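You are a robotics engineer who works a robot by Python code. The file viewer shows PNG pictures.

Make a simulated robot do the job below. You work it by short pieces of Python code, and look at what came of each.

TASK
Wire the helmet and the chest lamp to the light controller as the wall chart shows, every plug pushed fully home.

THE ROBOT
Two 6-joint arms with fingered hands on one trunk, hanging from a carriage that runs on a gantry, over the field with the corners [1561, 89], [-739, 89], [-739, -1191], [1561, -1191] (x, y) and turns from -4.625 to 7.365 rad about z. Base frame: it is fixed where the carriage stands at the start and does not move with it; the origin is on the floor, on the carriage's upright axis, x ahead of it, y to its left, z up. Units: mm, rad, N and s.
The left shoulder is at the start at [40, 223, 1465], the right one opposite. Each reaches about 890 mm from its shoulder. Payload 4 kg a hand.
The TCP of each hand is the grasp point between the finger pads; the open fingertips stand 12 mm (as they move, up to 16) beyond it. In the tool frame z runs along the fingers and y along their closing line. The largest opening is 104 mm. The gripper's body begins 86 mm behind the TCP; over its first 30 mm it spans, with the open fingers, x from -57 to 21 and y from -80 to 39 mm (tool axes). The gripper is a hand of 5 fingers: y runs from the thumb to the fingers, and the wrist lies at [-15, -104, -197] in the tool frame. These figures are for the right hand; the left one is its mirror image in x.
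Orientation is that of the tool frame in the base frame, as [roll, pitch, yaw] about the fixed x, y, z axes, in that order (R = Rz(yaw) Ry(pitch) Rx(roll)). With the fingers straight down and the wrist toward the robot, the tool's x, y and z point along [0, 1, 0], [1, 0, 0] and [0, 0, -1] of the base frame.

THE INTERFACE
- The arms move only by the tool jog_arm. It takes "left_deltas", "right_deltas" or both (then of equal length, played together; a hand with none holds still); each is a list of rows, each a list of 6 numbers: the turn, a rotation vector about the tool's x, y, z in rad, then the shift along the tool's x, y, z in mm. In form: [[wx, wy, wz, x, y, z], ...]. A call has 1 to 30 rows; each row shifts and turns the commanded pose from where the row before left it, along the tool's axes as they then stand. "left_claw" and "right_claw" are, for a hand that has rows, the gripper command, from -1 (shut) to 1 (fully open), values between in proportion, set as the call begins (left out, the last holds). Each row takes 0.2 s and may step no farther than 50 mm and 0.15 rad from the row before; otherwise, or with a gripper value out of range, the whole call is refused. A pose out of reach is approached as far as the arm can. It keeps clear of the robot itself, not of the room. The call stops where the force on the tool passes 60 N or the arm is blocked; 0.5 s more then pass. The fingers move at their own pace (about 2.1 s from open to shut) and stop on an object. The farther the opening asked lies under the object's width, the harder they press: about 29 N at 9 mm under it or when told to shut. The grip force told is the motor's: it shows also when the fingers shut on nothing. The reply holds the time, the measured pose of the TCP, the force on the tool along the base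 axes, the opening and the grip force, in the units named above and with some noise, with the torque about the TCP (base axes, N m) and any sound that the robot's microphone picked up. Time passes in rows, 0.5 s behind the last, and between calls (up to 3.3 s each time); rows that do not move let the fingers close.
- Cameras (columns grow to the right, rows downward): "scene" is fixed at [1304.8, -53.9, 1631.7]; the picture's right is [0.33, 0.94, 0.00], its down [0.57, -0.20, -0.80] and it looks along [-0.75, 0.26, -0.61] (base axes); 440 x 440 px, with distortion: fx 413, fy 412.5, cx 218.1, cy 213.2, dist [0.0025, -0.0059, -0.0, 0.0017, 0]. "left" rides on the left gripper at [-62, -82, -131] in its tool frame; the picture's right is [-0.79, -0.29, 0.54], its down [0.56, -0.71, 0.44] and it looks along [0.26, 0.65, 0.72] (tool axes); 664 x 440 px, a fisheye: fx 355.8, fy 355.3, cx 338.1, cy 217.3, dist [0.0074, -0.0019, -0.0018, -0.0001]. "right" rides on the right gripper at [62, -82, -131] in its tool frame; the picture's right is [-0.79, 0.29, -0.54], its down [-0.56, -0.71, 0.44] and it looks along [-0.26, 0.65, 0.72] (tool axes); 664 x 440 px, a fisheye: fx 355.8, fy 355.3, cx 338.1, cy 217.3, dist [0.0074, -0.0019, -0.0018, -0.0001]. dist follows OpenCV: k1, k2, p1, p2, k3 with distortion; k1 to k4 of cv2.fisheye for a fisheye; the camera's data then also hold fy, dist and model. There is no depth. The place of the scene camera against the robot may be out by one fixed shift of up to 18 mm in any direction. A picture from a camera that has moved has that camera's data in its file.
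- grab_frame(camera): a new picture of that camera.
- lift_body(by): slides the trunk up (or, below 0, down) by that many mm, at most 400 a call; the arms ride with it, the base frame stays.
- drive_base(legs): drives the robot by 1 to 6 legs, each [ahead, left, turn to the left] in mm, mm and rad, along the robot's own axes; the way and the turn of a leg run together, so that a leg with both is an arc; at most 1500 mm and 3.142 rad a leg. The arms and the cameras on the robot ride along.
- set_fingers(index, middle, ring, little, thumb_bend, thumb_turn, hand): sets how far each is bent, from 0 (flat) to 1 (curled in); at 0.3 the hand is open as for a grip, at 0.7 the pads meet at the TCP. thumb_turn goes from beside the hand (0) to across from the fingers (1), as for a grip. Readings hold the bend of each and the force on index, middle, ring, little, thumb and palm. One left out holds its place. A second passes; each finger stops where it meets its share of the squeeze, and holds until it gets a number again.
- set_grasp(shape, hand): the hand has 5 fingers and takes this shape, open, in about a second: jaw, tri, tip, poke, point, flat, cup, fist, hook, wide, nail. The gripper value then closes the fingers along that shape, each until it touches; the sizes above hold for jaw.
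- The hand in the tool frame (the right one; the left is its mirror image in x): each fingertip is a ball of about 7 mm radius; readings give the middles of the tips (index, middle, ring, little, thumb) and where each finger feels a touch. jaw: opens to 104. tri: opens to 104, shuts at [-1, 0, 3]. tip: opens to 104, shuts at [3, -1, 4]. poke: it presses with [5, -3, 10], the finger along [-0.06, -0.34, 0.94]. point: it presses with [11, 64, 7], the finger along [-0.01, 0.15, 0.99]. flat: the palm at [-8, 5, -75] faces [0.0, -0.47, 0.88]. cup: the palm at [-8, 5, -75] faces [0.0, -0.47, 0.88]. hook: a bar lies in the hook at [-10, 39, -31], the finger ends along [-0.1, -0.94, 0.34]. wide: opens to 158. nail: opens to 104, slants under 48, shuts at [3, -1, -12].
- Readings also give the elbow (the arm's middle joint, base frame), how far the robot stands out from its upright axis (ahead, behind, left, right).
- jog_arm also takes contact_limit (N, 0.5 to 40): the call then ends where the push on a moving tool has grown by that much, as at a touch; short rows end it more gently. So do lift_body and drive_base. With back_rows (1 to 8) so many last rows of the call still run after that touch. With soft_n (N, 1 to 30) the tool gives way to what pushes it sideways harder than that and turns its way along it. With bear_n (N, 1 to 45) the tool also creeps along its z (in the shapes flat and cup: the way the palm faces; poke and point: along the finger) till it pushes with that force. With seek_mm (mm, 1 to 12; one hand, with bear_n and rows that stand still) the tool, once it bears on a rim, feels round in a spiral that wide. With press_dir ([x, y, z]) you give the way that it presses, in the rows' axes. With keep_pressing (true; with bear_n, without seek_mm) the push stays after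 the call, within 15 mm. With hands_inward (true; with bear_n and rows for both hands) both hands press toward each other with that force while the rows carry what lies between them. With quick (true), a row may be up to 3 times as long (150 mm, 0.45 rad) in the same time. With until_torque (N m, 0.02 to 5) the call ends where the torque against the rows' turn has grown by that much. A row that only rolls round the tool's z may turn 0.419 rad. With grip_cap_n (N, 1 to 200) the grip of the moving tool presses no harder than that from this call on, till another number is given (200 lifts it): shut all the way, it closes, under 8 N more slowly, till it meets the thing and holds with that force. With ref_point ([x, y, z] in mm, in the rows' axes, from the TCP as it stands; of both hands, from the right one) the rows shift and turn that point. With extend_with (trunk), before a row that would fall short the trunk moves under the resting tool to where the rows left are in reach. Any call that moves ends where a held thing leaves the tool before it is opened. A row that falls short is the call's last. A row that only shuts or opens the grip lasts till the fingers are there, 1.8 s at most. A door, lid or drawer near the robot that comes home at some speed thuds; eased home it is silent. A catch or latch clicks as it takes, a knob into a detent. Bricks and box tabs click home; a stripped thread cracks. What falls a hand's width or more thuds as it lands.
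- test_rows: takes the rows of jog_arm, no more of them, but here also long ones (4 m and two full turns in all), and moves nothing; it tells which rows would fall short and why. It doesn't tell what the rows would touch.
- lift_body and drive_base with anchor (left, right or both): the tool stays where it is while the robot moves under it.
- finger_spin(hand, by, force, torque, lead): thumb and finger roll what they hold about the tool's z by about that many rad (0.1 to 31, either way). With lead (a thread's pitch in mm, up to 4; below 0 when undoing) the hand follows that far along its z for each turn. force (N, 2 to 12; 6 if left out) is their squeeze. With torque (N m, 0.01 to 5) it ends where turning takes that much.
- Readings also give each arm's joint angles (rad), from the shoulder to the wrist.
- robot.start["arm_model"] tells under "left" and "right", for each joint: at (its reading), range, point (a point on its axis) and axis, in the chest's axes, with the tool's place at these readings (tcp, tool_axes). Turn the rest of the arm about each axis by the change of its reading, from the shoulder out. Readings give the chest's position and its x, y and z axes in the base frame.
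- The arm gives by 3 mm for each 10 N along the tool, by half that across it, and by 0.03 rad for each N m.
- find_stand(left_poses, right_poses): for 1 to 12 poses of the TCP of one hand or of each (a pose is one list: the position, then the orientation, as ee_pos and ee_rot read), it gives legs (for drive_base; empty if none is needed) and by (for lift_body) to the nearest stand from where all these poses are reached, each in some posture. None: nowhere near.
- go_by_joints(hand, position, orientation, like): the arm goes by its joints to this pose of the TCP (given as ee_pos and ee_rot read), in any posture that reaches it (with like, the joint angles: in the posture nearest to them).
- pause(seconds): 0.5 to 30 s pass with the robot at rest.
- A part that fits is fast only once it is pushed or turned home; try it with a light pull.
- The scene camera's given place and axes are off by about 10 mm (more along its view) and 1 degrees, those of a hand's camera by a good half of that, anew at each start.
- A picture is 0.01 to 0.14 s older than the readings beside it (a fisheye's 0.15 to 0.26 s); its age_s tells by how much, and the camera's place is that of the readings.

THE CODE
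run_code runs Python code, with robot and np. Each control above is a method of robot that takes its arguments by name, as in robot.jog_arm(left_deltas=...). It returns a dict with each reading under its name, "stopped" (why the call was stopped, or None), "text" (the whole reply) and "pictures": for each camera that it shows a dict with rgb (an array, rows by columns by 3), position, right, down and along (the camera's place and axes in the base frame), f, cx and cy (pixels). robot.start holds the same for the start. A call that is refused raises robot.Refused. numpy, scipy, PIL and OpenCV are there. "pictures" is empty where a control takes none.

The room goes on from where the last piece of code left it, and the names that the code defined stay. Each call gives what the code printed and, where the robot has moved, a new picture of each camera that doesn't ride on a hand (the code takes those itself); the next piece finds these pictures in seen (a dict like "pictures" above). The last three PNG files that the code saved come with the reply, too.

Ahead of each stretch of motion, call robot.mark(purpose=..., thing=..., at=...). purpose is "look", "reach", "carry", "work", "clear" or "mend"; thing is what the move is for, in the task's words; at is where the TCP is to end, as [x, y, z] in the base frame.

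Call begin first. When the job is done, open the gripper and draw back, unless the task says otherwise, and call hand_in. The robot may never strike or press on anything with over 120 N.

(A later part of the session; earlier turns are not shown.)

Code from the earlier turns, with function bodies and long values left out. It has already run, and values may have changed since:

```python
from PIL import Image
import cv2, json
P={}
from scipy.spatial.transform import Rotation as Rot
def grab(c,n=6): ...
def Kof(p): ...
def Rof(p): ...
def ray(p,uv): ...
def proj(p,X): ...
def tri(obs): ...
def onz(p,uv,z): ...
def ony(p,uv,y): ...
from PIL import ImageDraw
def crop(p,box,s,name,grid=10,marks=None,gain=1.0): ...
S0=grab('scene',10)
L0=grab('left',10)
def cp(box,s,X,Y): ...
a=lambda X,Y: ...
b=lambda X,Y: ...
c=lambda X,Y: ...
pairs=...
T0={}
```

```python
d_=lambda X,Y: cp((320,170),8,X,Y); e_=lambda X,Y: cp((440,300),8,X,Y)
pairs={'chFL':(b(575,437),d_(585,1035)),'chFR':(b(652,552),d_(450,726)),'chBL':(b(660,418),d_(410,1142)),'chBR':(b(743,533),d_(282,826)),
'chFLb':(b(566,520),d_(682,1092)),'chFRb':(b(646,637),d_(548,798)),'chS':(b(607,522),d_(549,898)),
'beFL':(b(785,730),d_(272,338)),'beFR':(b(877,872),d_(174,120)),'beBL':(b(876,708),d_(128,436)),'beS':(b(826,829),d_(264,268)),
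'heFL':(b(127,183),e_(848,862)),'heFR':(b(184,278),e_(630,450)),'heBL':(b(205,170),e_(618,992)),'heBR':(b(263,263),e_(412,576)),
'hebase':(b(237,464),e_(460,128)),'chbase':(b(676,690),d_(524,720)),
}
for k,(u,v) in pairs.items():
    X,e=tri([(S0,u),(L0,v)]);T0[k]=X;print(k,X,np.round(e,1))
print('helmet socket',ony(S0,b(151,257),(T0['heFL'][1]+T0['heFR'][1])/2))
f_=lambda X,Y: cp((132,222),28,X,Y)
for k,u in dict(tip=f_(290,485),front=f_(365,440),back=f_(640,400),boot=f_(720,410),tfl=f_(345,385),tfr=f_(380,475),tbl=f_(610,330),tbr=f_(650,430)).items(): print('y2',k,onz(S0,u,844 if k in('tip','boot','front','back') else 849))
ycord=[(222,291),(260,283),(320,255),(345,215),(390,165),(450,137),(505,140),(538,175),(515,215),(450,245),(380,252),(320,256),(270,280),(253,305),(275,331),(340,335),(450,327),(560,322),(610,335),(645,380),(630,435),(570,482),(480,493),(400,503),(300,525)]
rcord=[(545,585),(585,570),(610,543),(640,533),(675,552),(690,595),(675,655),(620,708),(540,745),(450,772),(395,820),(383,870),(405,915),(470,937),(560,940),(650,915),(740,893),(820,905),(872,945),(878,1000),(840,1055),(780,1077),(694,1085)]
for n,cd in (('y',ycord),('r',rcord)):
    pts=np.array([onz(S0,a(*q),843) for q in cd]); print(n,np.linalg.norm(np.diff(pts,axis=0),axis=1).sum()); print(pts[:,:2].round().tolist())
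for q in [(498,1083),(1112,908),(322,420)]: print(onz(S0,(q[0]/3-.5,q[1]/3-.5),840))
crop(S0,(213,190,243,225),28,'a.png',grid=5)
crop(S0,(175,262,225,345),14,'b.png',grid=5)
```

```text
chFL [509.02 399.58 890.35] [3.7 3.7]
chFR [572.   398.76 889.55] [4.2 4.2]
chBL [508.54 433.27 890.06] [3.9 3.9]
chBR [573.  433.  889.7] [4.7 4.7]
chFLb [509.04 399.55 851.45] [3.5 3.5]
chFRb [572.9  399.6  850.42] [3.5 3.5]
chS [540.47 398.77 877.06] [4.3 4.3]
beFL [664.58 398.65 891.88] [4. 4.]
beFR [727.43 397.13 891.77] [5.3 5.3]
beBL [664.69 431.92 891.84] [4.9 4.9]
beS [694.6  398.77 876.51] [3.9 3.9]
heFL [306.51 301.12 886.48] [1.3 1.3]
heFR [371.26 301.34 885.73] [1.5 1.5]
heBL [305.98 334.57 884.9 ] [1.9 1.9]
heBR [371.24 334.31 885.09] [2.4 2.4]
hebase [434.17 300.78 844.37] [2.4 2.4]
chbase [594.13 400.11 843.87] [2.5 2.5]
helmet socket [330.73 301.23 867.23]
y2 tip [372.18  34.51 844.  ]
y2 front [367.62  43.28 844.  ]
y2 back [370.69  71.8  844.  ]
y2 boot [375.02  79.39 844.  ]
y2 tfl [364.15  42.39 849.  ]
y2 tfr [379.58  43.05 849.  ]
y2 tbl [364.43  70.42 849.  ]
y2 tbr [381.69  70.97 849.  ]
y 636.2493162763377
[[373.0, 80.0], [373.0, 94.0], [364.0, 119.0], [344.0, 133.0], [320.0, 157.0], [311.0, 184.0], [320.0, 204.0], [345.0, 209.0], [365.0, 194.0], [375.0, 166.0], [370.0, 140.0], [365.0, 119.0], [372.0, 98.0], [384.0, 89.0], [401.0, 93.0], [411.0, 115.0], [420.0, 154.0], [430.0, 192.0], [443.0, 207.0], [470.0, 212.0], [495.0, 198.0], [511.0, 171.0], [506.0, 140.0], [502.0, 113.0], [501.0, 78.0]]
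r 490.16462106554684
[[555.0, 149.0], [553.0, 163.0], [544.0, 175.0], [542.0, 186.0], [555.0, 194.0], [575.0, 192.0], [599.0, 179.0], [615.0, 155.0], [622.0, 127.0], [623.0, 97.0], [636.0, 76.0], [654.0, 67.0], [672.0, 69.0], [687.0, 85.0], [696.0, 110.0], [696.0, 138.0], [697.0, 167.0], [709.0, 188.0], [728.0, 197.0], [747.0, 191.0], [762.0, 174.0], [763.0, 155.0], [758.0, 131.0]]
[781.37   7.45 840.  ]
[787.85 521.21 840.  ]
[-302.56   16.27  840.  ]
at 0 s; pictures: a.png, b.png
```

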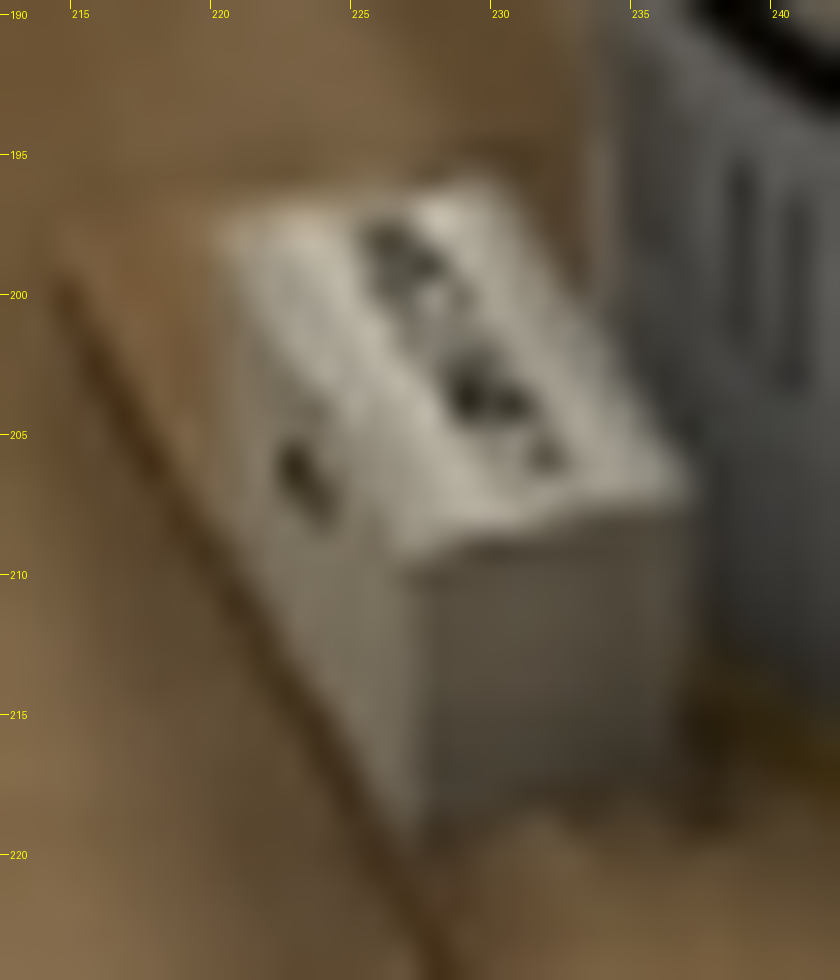

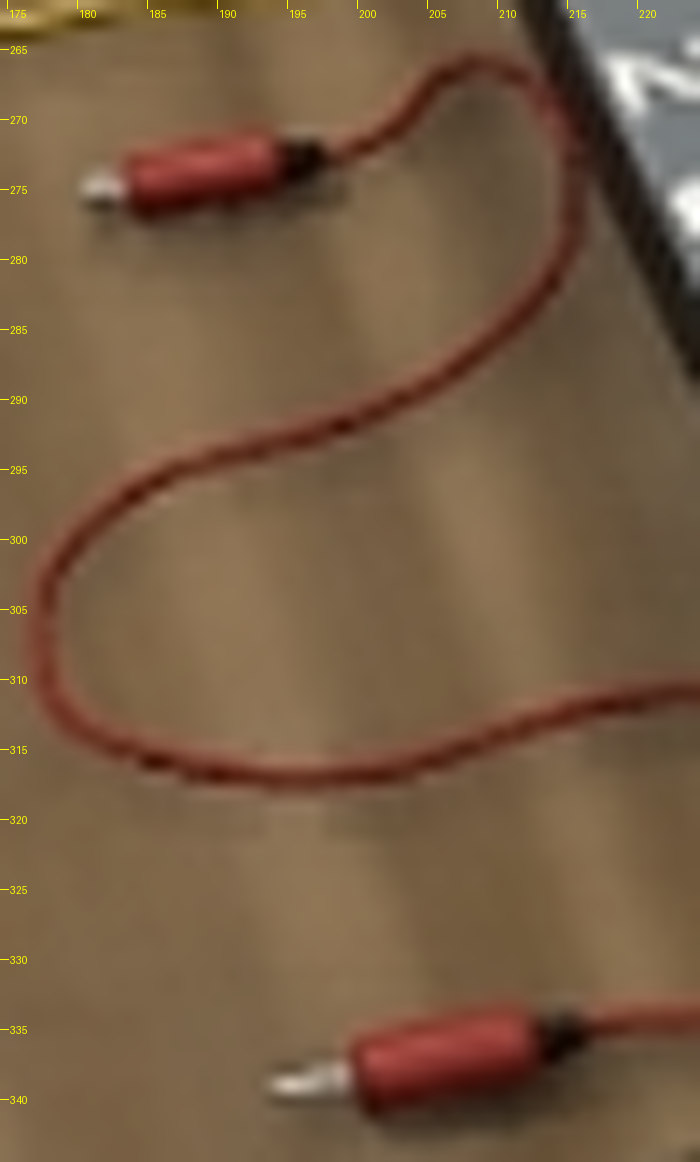

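```python
AM=robot.start['arm_model']
JI=[0,1,3,4,5,6]
def rv(v): return Rot.from_rotvec(v).as_matrix()
def rod(a,t):
    K=np.array([[0,-a[2],a[1]],[a[2],0,-a[0]],[-a[1],a[0],0]]); return np.eye(3)+np.sin(t)*K+(1-np.cos(t))*K@K
MOD={}
for h in('left','right'):
    m=AM[h]; ax=np.array(m['axis'])[JI]; ax/=np.linalg.norm(ax,axis=1)[:,None]
    u,s,vt=np.linalg.svd(np.array(m['tool_axes']).T)
    MOD[h]=dict(at=np.array(m['at'])[JI],rng=np.array(m['range'])[JI],pt=np.array(m['point'])[JI],ax=ax,tcp=np.array(m['tcp']),R=u@vt)
def fk(h,q):
    m=MOD[h];R=np.eye(3);t=np.zeros(3);pts=[];axs=[]
    for i in range(6):
        pts.append(R@m['pt'][i]+t);axs.append(R@m['ax'][i])
        Ri=rod(m['ax'][i],q[i]-m['at'][i]); ti=m['pt'][i]-Ri@m['pt'][i]
        t=R@ti+t;R=R@Ri
    return R@m['tcp']+t,R@m['R'],np.array(pts),np.array(axs)
def Rz(a): return rod(np.array([0,0,1.]),a)
def ik(h,p,R,q0,stand,it=40):
    # stand=(x,y,heading,z)
    B=Rz(stand[2]); pc=B.T@(np.array(p)-np.array([stand[0],stand[1],stand[3]])); Rc=B.T@R
    q=np.array(q0,float);m=MOD[h]
    for i in range(it):
        t,Rt,pts,axs=fk(h,q)
        e=np.r_[(pc-t)/300,Rot.from_matrix(Rc@Rt.T).as_rotvec()]
        if np.linalg.norm(e)<1e-4:break
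        J=np.vstack([np.cross(axs,t-pts).T/300,axs.T])
        dq=np.linalg.solve(J.T@J+1e-4*np.eye(6),J.T@e); n=np.abs(dq).max()
        if n>0.3:dq*=0.3/n
        q=np.clip(q+dq,m['rng'][:,0],m['rng'][:,1])
    t,Rt,pts,axs=fk(h,q)
    J=np.vstack([np.cross(axs,t-pts).T/300,axs.T])
    return q,np.linalg.norm(e),np.linalg.svd(J)[1][-1],pts@B.T+np.array([stand[0],stand[1],stand[3]])
def toolR(h,tipdir,ydir,alpha):
    # plug axis in tool = (s*sin a,0,cos a), s=-1 left, +1 right
    s=-1 if h=='left' else 1
    t=np.array(tipdir,float);t/=np.linalg.norm(t);y=np.array(ydir,float);y=y-t*(y@t);y/=np.linalg.norm(y)
    tt=np.array([s*np.sin(alpha),0,np.cos(alpha)]);yy=np.array([0,1.,0])
    return np.array([t,y,np.cross(t,y)]).T@np.array([tt,yy,np.cross(tt,yy)])
al=np.radians(50)
Rpick=toolR('left',(0,-1,0),(1,0,0),al);Rhor=toolR('left',(0,1,0),(-1,0,0),al)
print(Rpick,Rhor)
for hd in (0,45,90,120):
  for st in [(200,-200),(400,-250),(600,-250),(800,-250)]:
    stand=(st[0],st[1],np.radians(hd),1464)
    q=MOD['left']['at']; out=[]
    # nominal then yaw to pick
    for yaw in np.linspace(np.radians(hd),0,7):
        q,e,sv,pts=ik('left',(555,126,850),Rz(yaw)@Rpick,q,stand)
    qp=q.copy(); s=f'{hd} {st} pick {q} e{e:.2f} sv{sv:.2f}'
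    for u in np.linspace(0,1,19):
        q,e,sv,pts=ik('left',np.array((555,126,850))*(1-u)+u*np.array((540,380,877)),Rz(u*np.pi)@Rpick,q,stand); out.append((e,sv))
    out=np.array(out); print(s,'| hor',q,f'e{out[:,0].max():.2f} sv{out[:,1].min():.2f}')
```

```text
[[ 0.    1.    0.  ]
 [ 0.77  0.   -0.64]
 [-0.64  0.   -0.77]] [[ 0.   -1.    0.  ]
 [-0.77  0.    0.64]
 [-0.64  0.   -0.77]]
0 (200, -200) pick [-0.27  0.54  1.47  1.52 -0.72 -0.41] e0.00 sv0.23 | hor [ 0.41  0.27  0.58 -0.42 -1.63  3.  ] e0.31 sv0.01
0 (400, -250) pick [-0.75  0.82  1.48  2.42 -0.6  -1.14] e0.00 sv0.23 | hor [-1.15  2.17  1.85  1.16 -0.9  -1.72] e2.76 sv0.00
0 (600, -250) pick [-1.    0.5   1.04 -0.44  1.02  1.24] e0.00 sv0.27 | hor [-0.86  0.91  1.6   2.86  1.53  0.52] e0.81 sv0.17
0 (800, -250) pick [-0.91  0.36  0.33 -0.44  1.56  0.92] e0.10 sv0.08 | hor [-1.14  0.77  1.36  2.86  1.05  0.61] e0.59 sv0.01
45 (200, -200) pick [ 0.78 -0.16  0.17  0.97 -1.01 -1.01] e0.01 sv0.06 | hor [ 2.97 -0.4   0.03  1.36 -1.76 -3.  ] e4.56 sv0.06
45 (400, -250) pick [ 0.13  0.14  1.24  1.07 -1.43 -0.76] e0.00 sv0.32 | hor [ 0.7  -0.12  0.08 -1.06 -1.27  3.  ] e0.29 sv0.02
45 (600, -250) pick [-0.24  0.54  1.44  1.5  -1.35 -0.9 ] e0.00 sv0.33 | hor [ 0.06  0.11  1.09 -0.83 -1.34  2.87] e0.11 sv0.04
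45 (800, -250) pick [-0.46  0.82  1.16  1.92 -1.36 -1.36] e0.00 sv0.23 | hor [-1.15  2.5   1.55  2.83 -0.09 -3.  ] e2.67 sv0.00
90 (200, -200) pick [ 0.67 -0.4   0.13  0.26 -1.12 -0.81] e1.16 sv0.03 | hor [ 1.02 -0.4   0.2  -1.36 -1.55  3.  ] e2.31 sv0.00
90 (400, -250) pick [ 0.55 -0.4   0.54  0.39 -1.48 -1.01] e0.30 sv0.11 | hor [ 1.15 -0.4   0.03 -1.46 -1.34  3.  ] e1.41 sv0.00
90 (600, -250) pick [ 0.77 -0.18  0.14  0.61 -1.49 -1.39] e0.04 sv0.05 | hor [ 0.91 -0.39  0.03 -1.61 -1.07  3.  ] e0.49 sv0.02
90 (800, -250) pick [ 0.75  0.11  0.2   0.64 -1.7  -1.62] e0.07 sv0.04 | hor [ 0.48 -0.13  0.46 -1.36 -0.8   2.8 ] e5.05 sv0.04
120 (200, -200) pick [ 0.29 -0.4   0.33 -2.86  1.27  2.24] e1.31 sv0.07 | hor [ 0.08 -0.4   0.03 -2.48 -1.62  2.69] e2.37 sv0.00
120 (400, -250) pick [ 0.66 -0.4   0.03  0.1  -1.39 -1.04] e1.27 sv0.06 | hor [ 0.77 -0.4   0.03 -1.79 -1.58  3.  ] e2.35 sv0.00
120 (600, -250) pick [ 0.81 -0.4   0.03  0.25 -1.49 -1.3 ] e0.58 sv0.07 | hor [ 0.8  -0.4   0.03 -2.13 -1.2  -2.86] e2.60 sv0.00
120 (800, -250) pick [ 0.75 -0.28  0.33  0.27 -1.83 -1.49] e0.39 sv0.04 | hor [ 0.85 -0.4   0.13  1.63  0.7  -0.55] e0.40 sv0.00
at 0 s; pictures: none, as the robot has not moved
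```

```python
from scipy.spatial.transform import Slerp
def ik_all(h,p,R,stand,n=10,rs=np.random.RandomState(0)):
    m=MOD[h];sol=[]
    for i in range(n):
        q0=m['rng'][:,0]+rs.rand(6)*(m['rng'][:,1]-m['rng'][:,0]); q0[:3]=[0.2,0.4,1.3]
        q,e,sv,pts=ik(h,p,R,q0,stand)
        if e<1e-3 and not any(np.abs(q-s).max()<0.05 for s in sol): sol.append(q)
    return sol
def margin(h,q):
    m=MOD[h]; return np.minimum(q-m['rng'][:,0],m['rng'][:,1]-q).min()
def pathq(h,poses,q,stand):
    mm=9;ms=9;Q=[]
    for p,R in poses:
        q,e,sv,pts=ik(h,p,R,q,stand,it=15)
        if e>2e-3: return -1,0,Q
        mm=min(mm,margin(h,q));ms=min(ms,sv);Q.append(q)
    return mm,ms,Q
import time
al=np.radians(60)
res={}
t0=time.time()
for h in('left','right'):
  yd=(1,0,0) if h=='left' else (-1,0,0); sg=1 if h=='left' else -1
  Rp=toolR(h,(0,-1,0),yd,al)
  for name,p0,p1 in (('C',(760,110,847),(540,382,877)),('D',(372,57,846),(338,284,871))):
    poses=[(np.array(p0)*(1-u)+np.array(p1)*u+np.array([0,0,80*np.sin(np.pi*u)]),Rz(sg*u*np.pi)@Rp) for u in np.linspace(0,1,10)]
    out=[]
    for hd in ((30,50,70,90,110) if h=='left' else (70,90,110,130,150)):
      for x in range(p1[0]-300,p1[0]+501,100):
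        for y in (-400,-300,-200,-100):
          for z in (1300,1400):
            stand=(x,y,np.radians(hd),z)
            q0=np.array([0.1,0.4,1.4,1.2,-1.3,-1.0])*(np.array([1,1,1,1,1,1]))
            q,e,sv,pts=ik(h,*poses[0],q0,stand,it=25)
            if e>1e-3: continue
            mm,ms,Q=pathq(h,poses,q,stand)
            if mm>0: out.append((min(mm,ms*2),mm,ms,x,y,hd,z,Q[0],Q[-1]))
    out.sort(key=lambda r:-r[0]); res[h,name]=out
    print(h,name,len(out),time.time()-t0)
    for r in out[:8]: print('  ',np.round(r[:3],2),r[3:7],r[7],r[8])
```

```text
left C 54 9.402606010437012
   [0.46 0.47 0.23] (740, -400, 50, 1400) [ 0.18  0.45  1.3   1.25 -1.53 -0.85] [ 0.37  0.42  0.82 -0.44 -1.22  2.45]
   [0.45 0.45 0.36] (640, -300, 50, 1400) [ 0.08  0.15  1.56  0.95 -1.54 -0.68] [ 0.2   0.2   1.2  -0.61 -1.48  2.48]
   [0.41 0.47 0.2 ] (640, -400, 50, 1400) [ 0.37  0.25  1.15  1.04 -1.53 -0.83] [ 0.55  0.27  0.63 -0.62 -1.24  2.53]
   [0.36 0.36 0.33] (540, -300, 50, 1400) [ 0.28 -0.04  1.32  0.76 -1.5  -0.7 ] [ 0.4   0.04  0.95 -0.77 -1.48  2.56]
   [0.34 0.34 0.27] (540, -400, 50, 1300) [ 0.51  0.1   1.28  0.89 -1.66 -0.59] [ 0.68  0.15  0.79 -0.7  -1.51  2.41]
   [0.34 0.34 0.26] (540, -400, 30, 1400) [ 0.16  0.49  1.3   1.28 -1.28 -0.63] [ 0.3   0.48  0.89 -0.32 -1.46  2.66]
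   [0.32 0.43 0.16] (740, -300, 50, 1400) [-0.11  0.41  1.7   1.21 -1.45 -0.69] [ 0.02  0.4   1.34 -0.41 -1.45  2.49]
   [0.32 0.32 0.29] (640, -400, 50, 1300) [ 0.31  0.32  1.53  1.12 -1.69 -0.54] [ 0.48  0.32  1.06 -0.53 -1.54  2.31]
left D 40 18.894137859344482
   [0.42 0.42 0.32] (338, -400, 50, 1400) [ 0.04  0.4   1.52  1.21 -1.5  -0.75] [ 0.41  0.04  0.91 -0.77 -1.46  2.58]
   [0.33 0.5  0.16] (438, -400, 50, 1400) [-0.14  0.65  1.55  1.47 -1.39 -0.85] [ 0.21  0.2   1.17 -0.61 -1.46  2.49]
   [0.31 0.31 0.26] (538, -300, 70, 1400) [-0.1   0.44  1.66  1.23 -1.7  -0.96] [ 0.1  -0.03  1.34 -0.85 -1.31  2.27]
   [0.27 0.27 0.23] (238, -400, 30, 1400) [-0.21  0.64  1.64  1.42 -1.11 -0.56] [ 0.3   0.24  1.03 -0.52 -1.65  2.73]
   [0.27 0.27 0.32] (338, -300, 50, 1400) [-0.22  0.31  1.83  1.09 -1.46 -0.65] [ 0.15 -0.09  1.27 -0.89 -1.57  2.54]
   [0.26 0.26 0.21] (338, -400, 50, 1300) [-0.01  0.56  1.84  1.35 -1.54 -0.47] [ 0.39  0.05  1.26 -0.77 -1.7   2.34]
   [0.25 0.25 0.13] (438, -300, 50, 1400) [-0.43  0.63  1.87  1.4  -1.24 -0.74] [-0.04  0.08  1.49 -0.72 -1.56  2.49]
   [0.25 0.25 0.32] (238, -400, 50, 1300) [ 0.2   0.23  1.71  1.05 -1.7  -0.46] [ 0.6  -0.1   0.92 -0.88 -1.66  2.49]
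right C 13 28.59231472015381
   [0.27 0.27 0.25] (440, -300, 110, 1400) [ 0.04  0.71  1.23  1.44 -1.73 -1.29] [ 0.52 -0.12  0.74 -0.96 -1.26  2.47]
   [0.24 0.24 0.17] (640, -300, 130, 1400) [-0.39  0.81  1.7   1.63 -1.21 -0.89] [ 0.67 -0.09  0.49 -0.87 -1.42  2.76]
   [0.19 0.19 0.11] (340, -300, 110, 1400) [ 0.2   0.78  0.8   1.38 -1.82 -1.62] [ 0.39  0.04  0.95 -0.8  -1.23  2.32]
   [0.14 0.14 0.2 ] (640, -200, 130, 1400) [-0.67  0.78  1.97  1.51 -1.03 -0.81] [ 0.36 -0.22  0.98 -0.99 -1.58  2.66]
   [0.14 0.15 0.07] (740, -300, 130, 1300) [-0.28  0.78  2.03  1.49 -1.31 -0.46] [ 0.98 -0.2   0.22 -0.87 -1.54  2.81]
   [0.11 0.12 0.06] (540, -300, 110, 1400) [ 0.04  0.54  1.42  1.31 -1.73 -1.09] [ 0.81 -0.24  0.16 -1.07 -1.22  2.8 ]
   [0.1  0.1  0.14] (740, -200, 150, 1400) [-0.91  0.8   2.07  1.49 -0.61 -0.62] [ 0.37 -0.03  1.   -0.74 -1.76  2.81]
   [0.1  0.1  0.23] (540, -300, 110, 1300) [-0.04  0.76  1.75  1.57 -1.71 -0.82] [ 0.64 -0.29  0.81 -1.05 -1.48  2.38]
right D 29 37.95756721496582
   [0.43 0.43 0.27] (338, -400, 130, 1400) [-0.08  0.57  1.56  1.39 -1.43 -0.8 ] [ 0.41  0.04  0.91 -0.77 -1.46  2.58]
   [0.36 0.37 0.18] (138, -300, 110, 1400) [-0.16  0.62  1.6   1.4  -1.64 -1.05] [ 0.09 -0.03  1.34 -0.85 -1.31  2.27]
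   [0.29 0.29 0.27] (338, -300, 130, 1400) [-0.36  0.52  1.87  1.29 -1.32 -0.69] [ 0.15 -0.09  1.27 -0.89 -1.57  2.54]
   [0.28 0.28 0.29] (438, -400, 130, 1300) [ 0.06  0.45  1.81  1.25 -1.61 -0.45] [ 0.6  -0.1   0.92 -0.88 -1.66  2.49]
   [0.22 0.22 0.25] (238, -400, 110, 1400) [ 0.26  0.33  1.25  1.09 -1.79 -1.07] [ 0.53 -0.12  0.69 -0.97 -1.24  2.49]
   [0.22 0.22 0.25] (138, -400, 110, 1400) [ 0.23  0.52  1.16  1.24 -1.79 -1.21] [ 0.4   0.04  0.91 -0.81 -1.21  2.34]
   [0.22 0.22 0.19] (438, -300, 150, 1400) [-0.59  0.66  1.96  1.35 -0.88 -0.48] [ 0.11  0.08  1.34 -0.65 -1.79  2.74]
   [0.21 0.21 0.14] (438, -400, 130, 1400) [ 0.1   0.33  1.48  1.13 -1.52 -0.74] [ 0.7  -0.08  0.42 -0.87 -1.39  2.8 ]
at 0 s; pictures: none, as the robot has not moved
```

```python
robot.mark(purpose='reach',thing='red lead, controller plug',at=[555,126,900])
r=robot.set_grasp(shape='tip',hand='left')
print(r['text'])
L1=grab('left',6);S1=grab('scene',8)
crop(L1,(0,0,664,440),2,'a.png',grid=50)
crop(S1,(195,15,305,165),8,'b.png',gain=1.3)
```

```text
time_s: 0.9
left_ee_pos: [400.7, 349.0, 1155.1]
left_ee_rot: [-3.141, 0.0, 1.571]
left_wrist_force: [0.1, 0.5, 1.0]
left_wrist_torque: [0.03, 0.03, -0.02]
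left_finger_gap: 99.2
left_finger_force: 0.0
left_shape: tip
left_bend: [0.32, 0.9, 0.92, 0.92, 0.3, 0.98]
left_finger forces: [0.0, 0.0, 0.1, 0.0, 0.1, 0.1]
left_fingertips: [[-11.3, 58.1, 3.2], [9.3, -3.9, -42.5], [26.2, -6.9, -49.8], [41.0, -11.5, -55.0], [0.5, -59.5, 1.7]]
left_joint angles: [-0.187, 0.791, 0.0, 2.452, 0.501, -1.466, 0.585]
left_elbow: [23.8, 471.9, 1223.4]
right_ee_pos: [592.6, -424.3, 1037.6]
right_ee_rot: [-3.14, 0.001, 1.572]
right_wrist_force: [0.2, -0.1, 0.2]
right_wrist_torque: [-0.01, 0.01, 0.01]
right_finger_gap: 103.6
right_finger_force: 0.1
right_shape: jaw
right_bend: [0.3, 0.3, 0.3, 0.3, 0.3, 0.98]
right_finger forces: [0.1, 0.0, 0.1, 0.0, 0.1, 0.0]
right_fingertips: [[11.5, 57.9, 2.8], [-9.0, 59.3, 4.0], [-31.2, 58.7, 0.8], [-54.2, 55.6, -18.0], [0.4, -59.5, 2.6]]
right_joint angles: [0.379, 0.386, 0.0, 1.459, 0.4, -1.201, -0.045]
right_elbow: [185.5, -355.1, 1179.6]
trunk travel left (down, up): [-718.0, 82.0]
robot x, y, heading: [2.4, -2.5, -0.001]
stands out: [668.0, 94.0, 548.0, 487.0]
chest position: [-0.6, -0.1, 1464.2]
chest axes: [[1.0, 0.0, 0.0], [0.0, 1.0, 0.0], [0.0, 0.0, 1.0]]
at 1 s; pictures: scene, a.png, b.png
```

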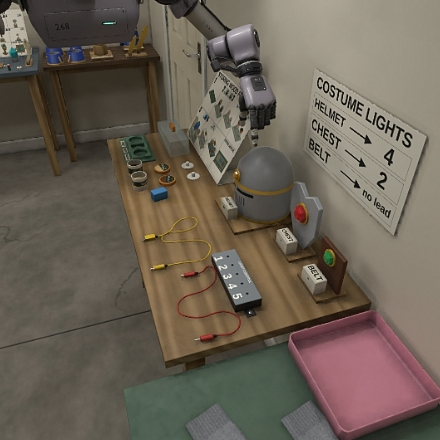

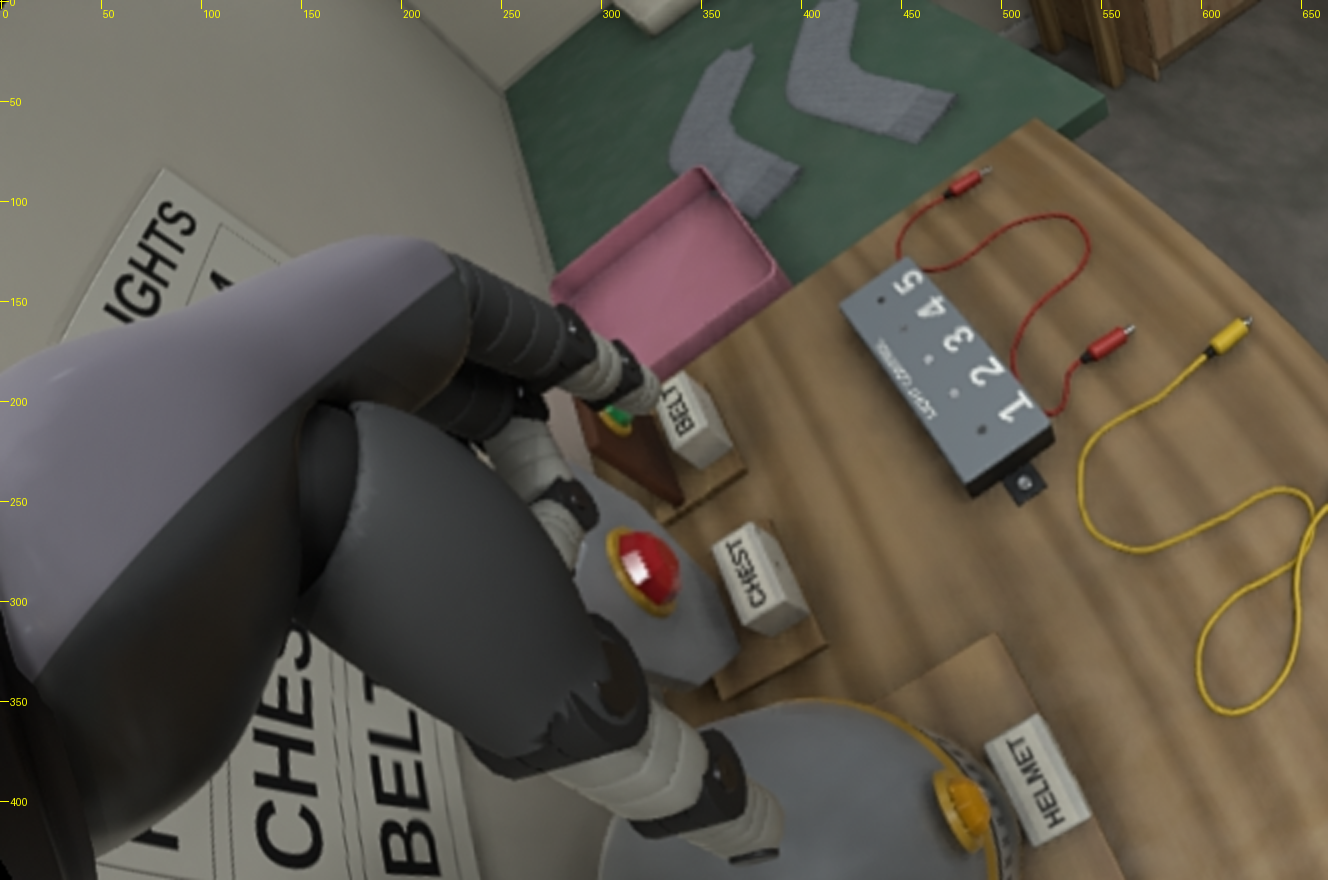

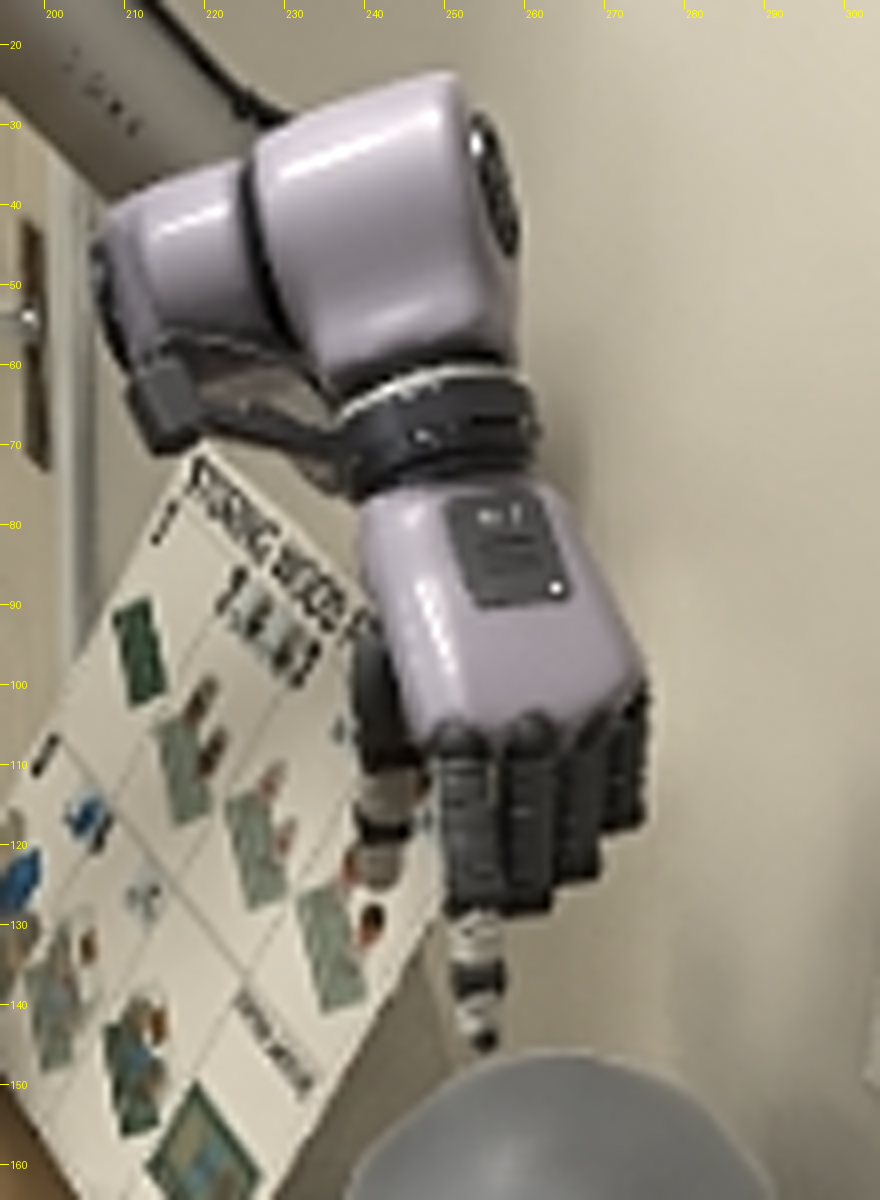

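```python
g_=lambda X,Y: cp((195,15),8,X,Y)
def onx(p,uv,x):
    o,d=ray(p,uv); return o+d*(x-o[0])/d[0]
tcp=np.array([400.7,349,1155.1]);R0=np.array([[0,1,0],[1,0,0],[0,0,-1.]])
for k,uv,yt in (('index tip',g_(485,1030),58),('mid',g_(525,915),25),('ring',g_(580,885),22),('little',g_(625,830),15)):
    print(k,R0.T@(onx(S1,uv,tcp[0]+yt)-tcp))
al=np.radians(55)
Rp=toolR('left',(0,-1,0),(1,0,0),al); Rv=toolR('left',(0,0,-1),(1,0,0),al)
print(Rv)
def slerp(Ra,Rb,u): return Ra@rv(u*Rot.from_matrix(Ra.T@Rb).as_rotvec())
def mk(p0,p1,Rf): return [(np.array(p0)*(1-u)+np.array(p1)*u+np.array([0,0,70*np.sin(np.pi*u)]),Rf(u)) for u in np.linspace(0,1,9)]
PC=mk((760,110,851),(540,382,877),lambda u:Rz(u*np.pi)@Rp);PD=mk((372,57,850),(338,284,871),lambda u:Rz(u*np.pi)@Rp)
out=[]
for hd in (40,50,60):
  for x in (400,450,500,550,600):
    for y in (-450,-400,-350,-300,-250):
      for z in (1330,1380,1420,1464):
        stand=(x,y,np.radians(hd),z); sc=[]
        for poses in (PC,PD):
            q,e,sv,pts=ik('left',*poses[0],[0.1,0.4,1.4,1.2,-1.3,-1.0],stand,it=25)
            mm,ms,Q=pathq('left',poses,q,stand); sc.append(min(mm,2*ms))
        out.append((min(sc),sc,x,y,hd,z))
out.sort(key=lambda r:-r[0])
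for r_ in out[:12]:print(np.round(r_[1],2),r_[2:])
best=out[0][2:]; stand=(best[0],best[1],np.radians(best[2]),best[3])
for yaw in (0,30,45,60,90,120):
  for p0,p1 in (((555,126,851),(581,238,890)),((502,55,851),(651,238,890))):
    poses=mk(p0,p1,lambda u:slerp(Rp,Rz(np.radians(yaw))@Rv,u))
    q,e,sv,pts=ik('left',*poses[0],[0.1,0.4,1.4,1.2,-1.3,-1.0],stand,it=25)
    mm,ms,Q=pathq('left',poses,q,stand); print(yaw,round(mm,2),round(ms,2),Q[0],Q[-1])
```

```text
index tip [-11.64  58.    10.37]
mid [15.11 25.   -9.48]
ring [ 35.16  22.   -15.37]
little [ 53.05  15.   -28.53]
[[ 0.    1.    0.  ]
 [ 0.57  0.    0.82]
 [ 0.82  0.   -0.57]]
[0.16 0.16] (550, -250, 60, 1464)
[0.13 0.14] (500, -250, 50, 1464)
[0.1  0.18] (450, -250, 50, 1420)
[0.1  0.24] (450, -300, 50, 1420)
[0.09 0.23] (500, -300, 60, 1380)
[0.09 0.36] (500, -300, 60, 1420)
[0.09 0.32] (400, -300, 50, 1380)
[0.08 0.04] (400, -350, 50, 1330)
[0.03 0.03] (500, -300, 50, 1464)
[0.02 0.29] (500, -250, 60, 1420)
[0.02 0.3 ] (400, -250, 50, 1420)
[0.01 0.32] (450, -300, 60, 1380)
0 0.26 0.24 [ 0.07  0.16  1.34  1.01 -1.59 -0.93] [-0.32 -0.13  1.73  0.47 -0.38 -1.85]
0 0.1 0.23 [-0.2   0.23  1.61  1.08 -1.55 -0.91] [-0.22 -0.29  1.61  0.32 -0.36 -1.86]
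30 0.05 0.13 [ 0.07  0.16  1.34  1.01 -1.59 -0.93] [-0.26 -0.2   1.34 -1.73 -0.31  0.51]
30 -1 0 [-0.2   0.23  1.61  1.08 -1.55 -0.91] [-0.27 -0.28  2.05  0.07 -1.32 -0.99]
45 -1 0 [ 0.07  0.16  1.34  1.01 -1.59 -0.93] [-0.22 -0.35  1.92 -0.27 -1.08 -0.83]
45 -1 0 [-0.2   0.23  1.61  1.08 -1.55 -0.91] [-0.25 -0.35  2.02 -0.09 -1.3  -0.89]
60 -1 0 [ 0.07  0.16  1.34  1.01 -1.59 -0.93] [-0.18 -0.4   1.85 -0.46 -1.09 -0.63]
60 -1 0 [-0.2   0.23  1.61  1.08 -1.55 -0.91] [-0.23 -0.4   1.98 -0.23 -1.29 -0.77]
90 -1 0 [ 0.07  0.16  1.34  1.01 -1.59 -0.93] [-0.08 -0.33  1.83 -0.36 -1.39 -0.43]
90 -1 0 [-0.2   0.23  1.61  1.08 -1.55 -0.91] [-0.21 -0.26  1.98 -0.05 -1.51 -0.55]
120 -1 0 [ 0.07  0.16  1.34  1.01 -1.59 -0.93] [ 0.35 -0.34  0.81 -1.13 -1.61  0.87]
120 -1 0 [-0.2   0.23  1.61  1.08 -1.55 -0.91] [-0.15 -0.27  1.92 -0.14 -1.58 -0.35]
at 1 s; pictures: none, as the robot has not moved
```

```python
PIN=np.array([-3.3,0,3.5])
def toolR2(tipdir,ydir,alpha,skew):
    yy=np.array([-np.sin(skew),np.cos(skew),0]); tt=np.sin(alpha)*np.array([-np.cos(skew),-np.sin(skew),0])+np.cos(alpha)*np.array([0,0,1.])
    t=np.array(tipdir,float);t/=np.linalg.norm(t);y=np.array(ydir,float);y=y-t*(y@t);y/=np.linalg.norm(y)
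    return np.array([t,y,np.cross(t,y)]).T@np.array([tt,yy,np.cross(tt,yy)])
al=np.radians(63);sk=np.radians(8)
Rp=toolR2((0,-1,0),(1,0,0),al,sk); Rv=toolR2((0,0,-1),(1,0,0),al,sk)
PC=mk((760,110,851),(540,382,877),lambda u:Rz(u*np.pi)@Rp);PD=mk((372,57,850),(338,284,871),lambda u:Rz(u*np.pi)@Rp)
PA=mk((555,126,851),(581,238,885),lambda u:slerp(Rp,Rz(np.radians(-20))@Rv,u));PB=mk((502,55,851),(651,238,885),lambda u:slerp(Rp,Rv,u))
out=[]
def score(poses,stand):
    q,e,sv,pts=ik('left',*poses[0],[0.1,0.4,1.4,1.2,-1.3,-1.0],stand,it=25)
    mm,ms,Q=pathq('left',poses,q,stand); return min(mm,2*ms),Q
for hd in (40,50,60,70):
  for x in (500,575,650,725):
    for y in (-450,-400,-350,-300,-250):
      for z in (1300,1360,1420):
        stand=(x,y,np.radians(hd),z)
        sc=[score(p_,stand)[0] for p_ in (PA,PB,PC,PD)]
        out.append((min(sc[:3]),sc,x,y,hd,z))
out.sort(key=lambda r:-r[0])
for r_ in out[:10]:print(np.round(r_[1],2),r_[2:])
out.sort(key=lambda r:-min(r[1]))
for r_ in out[:6]:print('all',np.round(r_[1],2),r_[2:])
RC=P['right']
print('green corner',tri([(S0,(372/3,1168/3)),(RC,(186/2,142/2))]))
for z in (760,800):
  print('green far',onz(L0,(1105/2,98/2),z),onz(L0,(505/2,92/2),z))
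print('grey table legs',[onz(RC,(u/2,v/2),0) for u,v in ((455,268),(680,425),(462,182))],'stool',onz(RC,(830/2,820/2),0))
print('cabinet',[onz(L0,(u/2,v/2),0) for u,v in ((1155,78),(1110,85),(1240,15))])
```

```text
[ 0.29  0.29  0.33 -1.  ] (650, -350, 60, 1420)
[ 0.28  0.33  0.32 -1.  ] (725, -300, 70, 1420)
[ 0.39  0.28  0.29 -1.  ] (500, -400, 50, 1300)
[ 0.37  0.26  0.26 -1.  ] (575, -350, 60, 1360)
[ 0.27  0.32  0.25 -1.  ] (575, -400, 60, 1300)
[ 0.29  0.25  0.24 -1.  ] (650, -400, 60, 1300)
[ 0.24  0.24  0.34 -1.  ] (650, -350, 60, 1360)
[ 0.27  0.33  0.24 -1.  ] (725, -350, 70, 1360)
[ 0.24  0.28  0.34 -1.  ] (650, -300, 60, 1420)
[ 0.23  0.24  0.27 -1.  ] (725, -250, 70, 1420)
all [0.34 0.28 0.18 0.24] (650, -300, 70, 1420)
all [0.33 0.2  0.21 0.13] (575, -300, 60, 1420)
all [0.29 0.33 0.12 0.21] (725, -350, 70, 1420)
all [ 0.29  0.29  0.33 -1.  ] (650, -350, 60, 1420)
all [ 0.28  0.33  0.32 -1.  ] (725, -300, 70, 1420)
all [ 0.39  0.28  0.29 -1.  ] (500, -400, 50, 1300)
green corner (array([796.99, -88.82, 805.67]), [0.10428449294259198, 0.1042844929426652])
green far [ 834.84 -117.76  760.  ] [2024.28  549.76  760.  ]
green far [795.67 -86.89 800.  ] [1894.68  529.88  800.  ]
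grey table legs [array([1586.44, -160.15,    0.  ]), array([1593.36, -783.79,    0.  ]), array([1832.07,  -24.79,    0.  ])] stool [  900.43 -1450.91     0.  ]
cabinet [array([1535.56, -863.96,    0.  ]), array([1608.24, -754.44,    0.  ]), array([ 1549.14, -1288.68,     0.  ])]
at 1 s; pictures: none, as the robot has not moved
```

```python
out=[]
for hd in (62,68,74):
  for x in (590,630,670,710):
    for y in (-340,-310,-280,-250):
      for z in (1380,1420,1464):
        stand=(x,y,np.radians(hd),z)
        sc=[score(p_,stand)[0] for p_ in (PA,PB,PC,PD)]
        out.append((min(sc),sc,x,y,hd,z))
out.sort(key=lambda r:-r[0])
for r_ in out[:10]:print(np.round(r_[1],2),r_[2:])
for r_ in [o for o in out if o[5]==1464][:4]:print(np.round(r_[1],2),r_[2:])
b_=out[0][2:];stand=(b_[0],b_[1],np.radians(b_[2]),b_[3])
for p_ in (PA,PB,PC,PD):
    s,Q=score(p_,stand);print(np.array(Q)[[0,2,4,6,8]]); print(ik('left',*p_[0],Q[0],stand)[3][[2,4]],ik('left',*p_[-1],Q[-1],stand)[3][[2,4]])
```

```text
[0.3  0.37 0.24 0.28] (710, -310, 74, 1420)
[0.22 0.31 0.25 0.21] (710, -340, 74, 1380)
[0.3  0.21 0.2  0.32] (590, -280, 62, 1464)
[0.2  0.2  0.23 0.19] (630, -310, 62, 1464)
[0.36 0.26 0.19 0.26] (630, -310, 68, 1420)
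[0.18 0.25 0.24 0.19] (670, -280, 68, 1464)
[0.22 0.27 0.18 0.36] (670, -340, 74, 1380)
[0.35 0.24 0.22 0.18] (590, -310, 62, 1420)
[0.27 0.25 0.18 0.33] (630, -280, 68, 1464)
[0.17 0.29 0.23 0.31] (710, -280, 74, 1464)
[0.3  0.21 0.2  0.32] (590, -280, 62, 1464)
[0.2  0.2  0.23 0.19] (630, -310, 62, 1464)
[0.18 0.25 0.24 0.19] (670, -280, 68, 1464)
[0.27 0.25 0.18 0.33] (630, -280, 68, 1464)
[[ 0.18  0.29  1.36  0.99 -1.71 -1.01]
 [ 0.03  0.38  1.77  1.04 -1.54 -1.07]
 [-0.1   0.44  1.94  1.06 -1.26 -1.29]
 [-0.18  0.44  1.88  1.17 -0.92 -1.75]
 [-0.13  0.41  1.56  1.7  -0.74 -2.63]]
[[ 436.95  -96.64 1101.29]
 [ 449.46  215.8  1026.59]] [[ 370.45 -181.87 1103.85]
 [ 421.77  109.09  974.83]]
[[-0.08  0.45  1.61  1.16 -1.64 -0.97]
 [-0.19  0.45  1.98  1.01 -1.44 -0.94]
 [-0.22  0.29  2.1   0.74 -1.25 -1.11]
 [-0.24  0.08  2.    0.6  -0.9  -1.51]
 [-0.18  0.01  1.69  1.01 -0.45 -2.24]]
[[ 364.43 -164.91 1108.5 ]
 [ 396.46  144.81 1026.58]] [[ 494.36 -238.5  1075.99]
 [ 545.46   62.41  974.82]]
[[ 0.29 -0.16  1.26  0.56 -1.64 -0.93]
 [ 0.1  -0.02  1.69  0.57 -1.36 -0.21]
 [ 0.04 -0.05  1.76  0.08 -1.09  0.55]
 [ 0.17 -0.11  1.43 -0.58 -1.03  1.5 ]
 [ 0.64 -0.06  0.51 -0.84 -1.19  2.52]]
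[[ 595.21 -104.88 1103.15]
 [ 654.46  199.81 1026.58]] [[ 590.35    5.89 1163.76]
 [ 645.54  292.17 1052.58]]
[[-0.11  0.72  1.39  1.43 -1.58 -1.2 ]
 [-0.43  1.06  1.63  1.81 -0.84 -0.59]
 [-0.65  1.03  1.84  0.72 -0.36  0.97]
 [-0.33  0.58  1.75 -0.04 -0.89  1.72]
 [ 0.13  0.27  1.23 -0.47 -1.25  2.26]]
[[ 289.29 -145.59 1159.44]
 [ 266.46  146.81 1025.58]] [[ 439.18 -115.91 1094.61]
 [ 443.55  194.17 1046.58]]
at 1 s; pictures: none, as the robot has not moved
```

```python
LOG=[]
def state(n=6):
    rs=[robot.grab_frame(camera='left') for i in range(n)]
    ps=[r['pictures']['left'] for r in rs]
    q=dict(ps[-1]); q['rgb']=np.mean([p['rgb'].astype(np.float32) for p in ps],0)
    for k in ['position','right','down','along']: q[k]=np.mean([p[k] for p in ps],0)
    return q,rs
robot.mark(purpose='reach',thing='red lead, controller plug',at=[485,170,1111])
r=robot.drive_base(legs=[[408,-724,1.2915]])
print(r['text'])
if r['stopped'] is None and abs(r['robot x, y, heading'][0]-710)<60:
    r=robot.lift_body(by=-44); print(r['text'])
L2,rs=state(); print(rs[0]['text']); print(rs[0].keys()); print([x['pictures']['left']['position'] for x in rs])
S2=grab('scene',8)
crop(L2,(0,0,664,440),2,'a.png',grid=50)
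crop(S2,(0,0,440,440),3,'b.png',grid=50)
R2=grab('right',6);crop(R2,(0,0,664,440),2,'c.png',grid=50)
```

```text
time_s: 5.5
left_ee_pos: [502.3, 157.3, 1156.0]
left_ee_rot: [3.141, 0.0, 2.839]
left_wrist_force: [0.2, -0.9, 0.2]
left_wrist_torque: [0.01, 0.0, 0.0]
left_finger_gap: 104.1
left_finger_force: 0.1
left_shape: tip
left_bend: [0.3, 0.93, 0.95, 0.96, 0.3, 0.98]
left_finger forces: [0.1, 0.0, 0.0, 0.0, 0.0, 0.1]
left_fingertips: [[-10.9, 58.1, 2.8], [9.8, -4.5, -46.9], [25.9, -7.4, -54.9], [41.8, -10.1, -61.8], [-0.5, -59.8, 1.9]]
left_joint angles: [-0.187, 0.791, 0.0, 2.452, 0.503, -1.466, 0.585]
left_elbow: [276.0, -167.5, 1219.4]
right_ee_pos: [1298.0, 109.8, 1036.8]
right_ee_rot: [3.141, 0.001, 2.84]
right_wrist_force: [0.6, -0.1, 0.6]
right_wrist_torque: [-0.02, 0.0, 0.03]
right_finger_gap: 103.6
right_finger_force: 0.1
right_shape: jaw
right_bend: [0.3, 0.3, 0.3, 0.3, 0.3, 0.98]
right_finger forces: [0.0, 0.0, 0.0, 0.0, 0.0, 0.2]
right_fingertips: [[11.5, 57.9, 2.8], [-9.0, 59.3, 4.0], [-31.2, 58.7, 0.8], [-54.2, 55.6, -18.0], [0.4, -59.5, 2.6]]
right_joint angles: [0.379, 0.386, 0.0, 1.459, 0.4, -1.201, -0.045]
right_elbow: [1105.1, -259.4, 1179.3]
trunk travel left (down, up): [-718.0, 82.0]
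robot x, y, heading: [717.5, -327.4, 1.272]
stands out: [668.0, 94.0, 548.0, 487.0]
chest position: [715.2, -330.5, 1464.1]
chest axes: [[0.2977, 0.9547, -0.0001], [-0.9547, 0.2977, 0.0], [0.0, 0.0001, 1.0]]
cut short: leg 1
time_s: 6.7
left_ee_pos: [503.6, 158.0, 1111.9]
left_ee_rot: [3.141, 0.0, 2.839]
left_wrist_force: [-0.2, -0.3, -0.9]
left_wrist_torque: [-0.02, -0.02, 0.01]
left_finger_gap: 104.1
left_finger_force: 0.0
left_shape: tip
left_bend: [0.3, 0.93, 0.95, 0.96, 0.3, 0.98]
left_finger forces: [0.0, 0.1, 0.0, 0.0, 0.1, 0.0]
left_fingertips: [[-10.9, 58.1, 2.8], [9.8, -4.5, -46.9], [25.9, -7.4, -54.9], [41.8, -10.1, -61.8], [-0.5, -59.8, 1.9]]
left_joint angles: [-0.187, 0.78, 0.0, 2.449, 0.496, -1.466, 0.576]
left_elbow: [279.9, -165.6, 1178.1]
right_ee_pos: [1297.8, 108.6, 993.5]
right_ee_rot: [3.141, 0.001, 2.84]
right_wrist_force: [0.2, 0.5, -0.2]
right_wrist_torque: [0.02, 0.0, 0.01]
right_finger_gap: 103.6
right_finger_force: 0.1
right_shape: jaw
right_bend: [0.3, 0.3, 0.3, 0.3, 0.3, 0.98]
right_finger forces: [0.1, 0.0, 0.1, 0.1, 0.0, 0.0]
right_fingertips: [[11.5, 57.9, 2.8], [-9.0, 59.3, 4.0], [-31.2, 58.7, 0.8], [-54.2, 55.6, -18.0], [0.4, -59.5, 2.6]]
right_joint angles: [0.377, 0.386, 0.0, 1.456, 0.4, -1.194, -0.047]
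right_elbow: [1106.3, -256.5, 1141.0]
trunk travel left (down, up): [-674.0, 126.0]
robot x, y, heading: [717.9, -327.4, 1.272]
stands out: [668.0, 94.0, 545.0, 487.0]
chest position: [716.7, -329.5, 1423.0]
chest axes: [[0.2975, 0.9547, -0.0001], [-0.9547, 0.2975, 0.0], [0.0, 0.0001, 1.0]]
taken
dict_keys(['stopped', 'text', 'taken', 'pictures'])
[array([ 536.9,   60.7, 1243. ]), array([ 536.9,   60.7, 1243. ]), array([ 536.9,   60.7, 1243. ]), array([ 536.9,   60.7, 1243. ]), array([ 536.9,   60.7, 1243. ]), array([ 536.9,   60.7, 1243. ])]
at 7 s; pictures: scene, a.png, b.png, c.png
```

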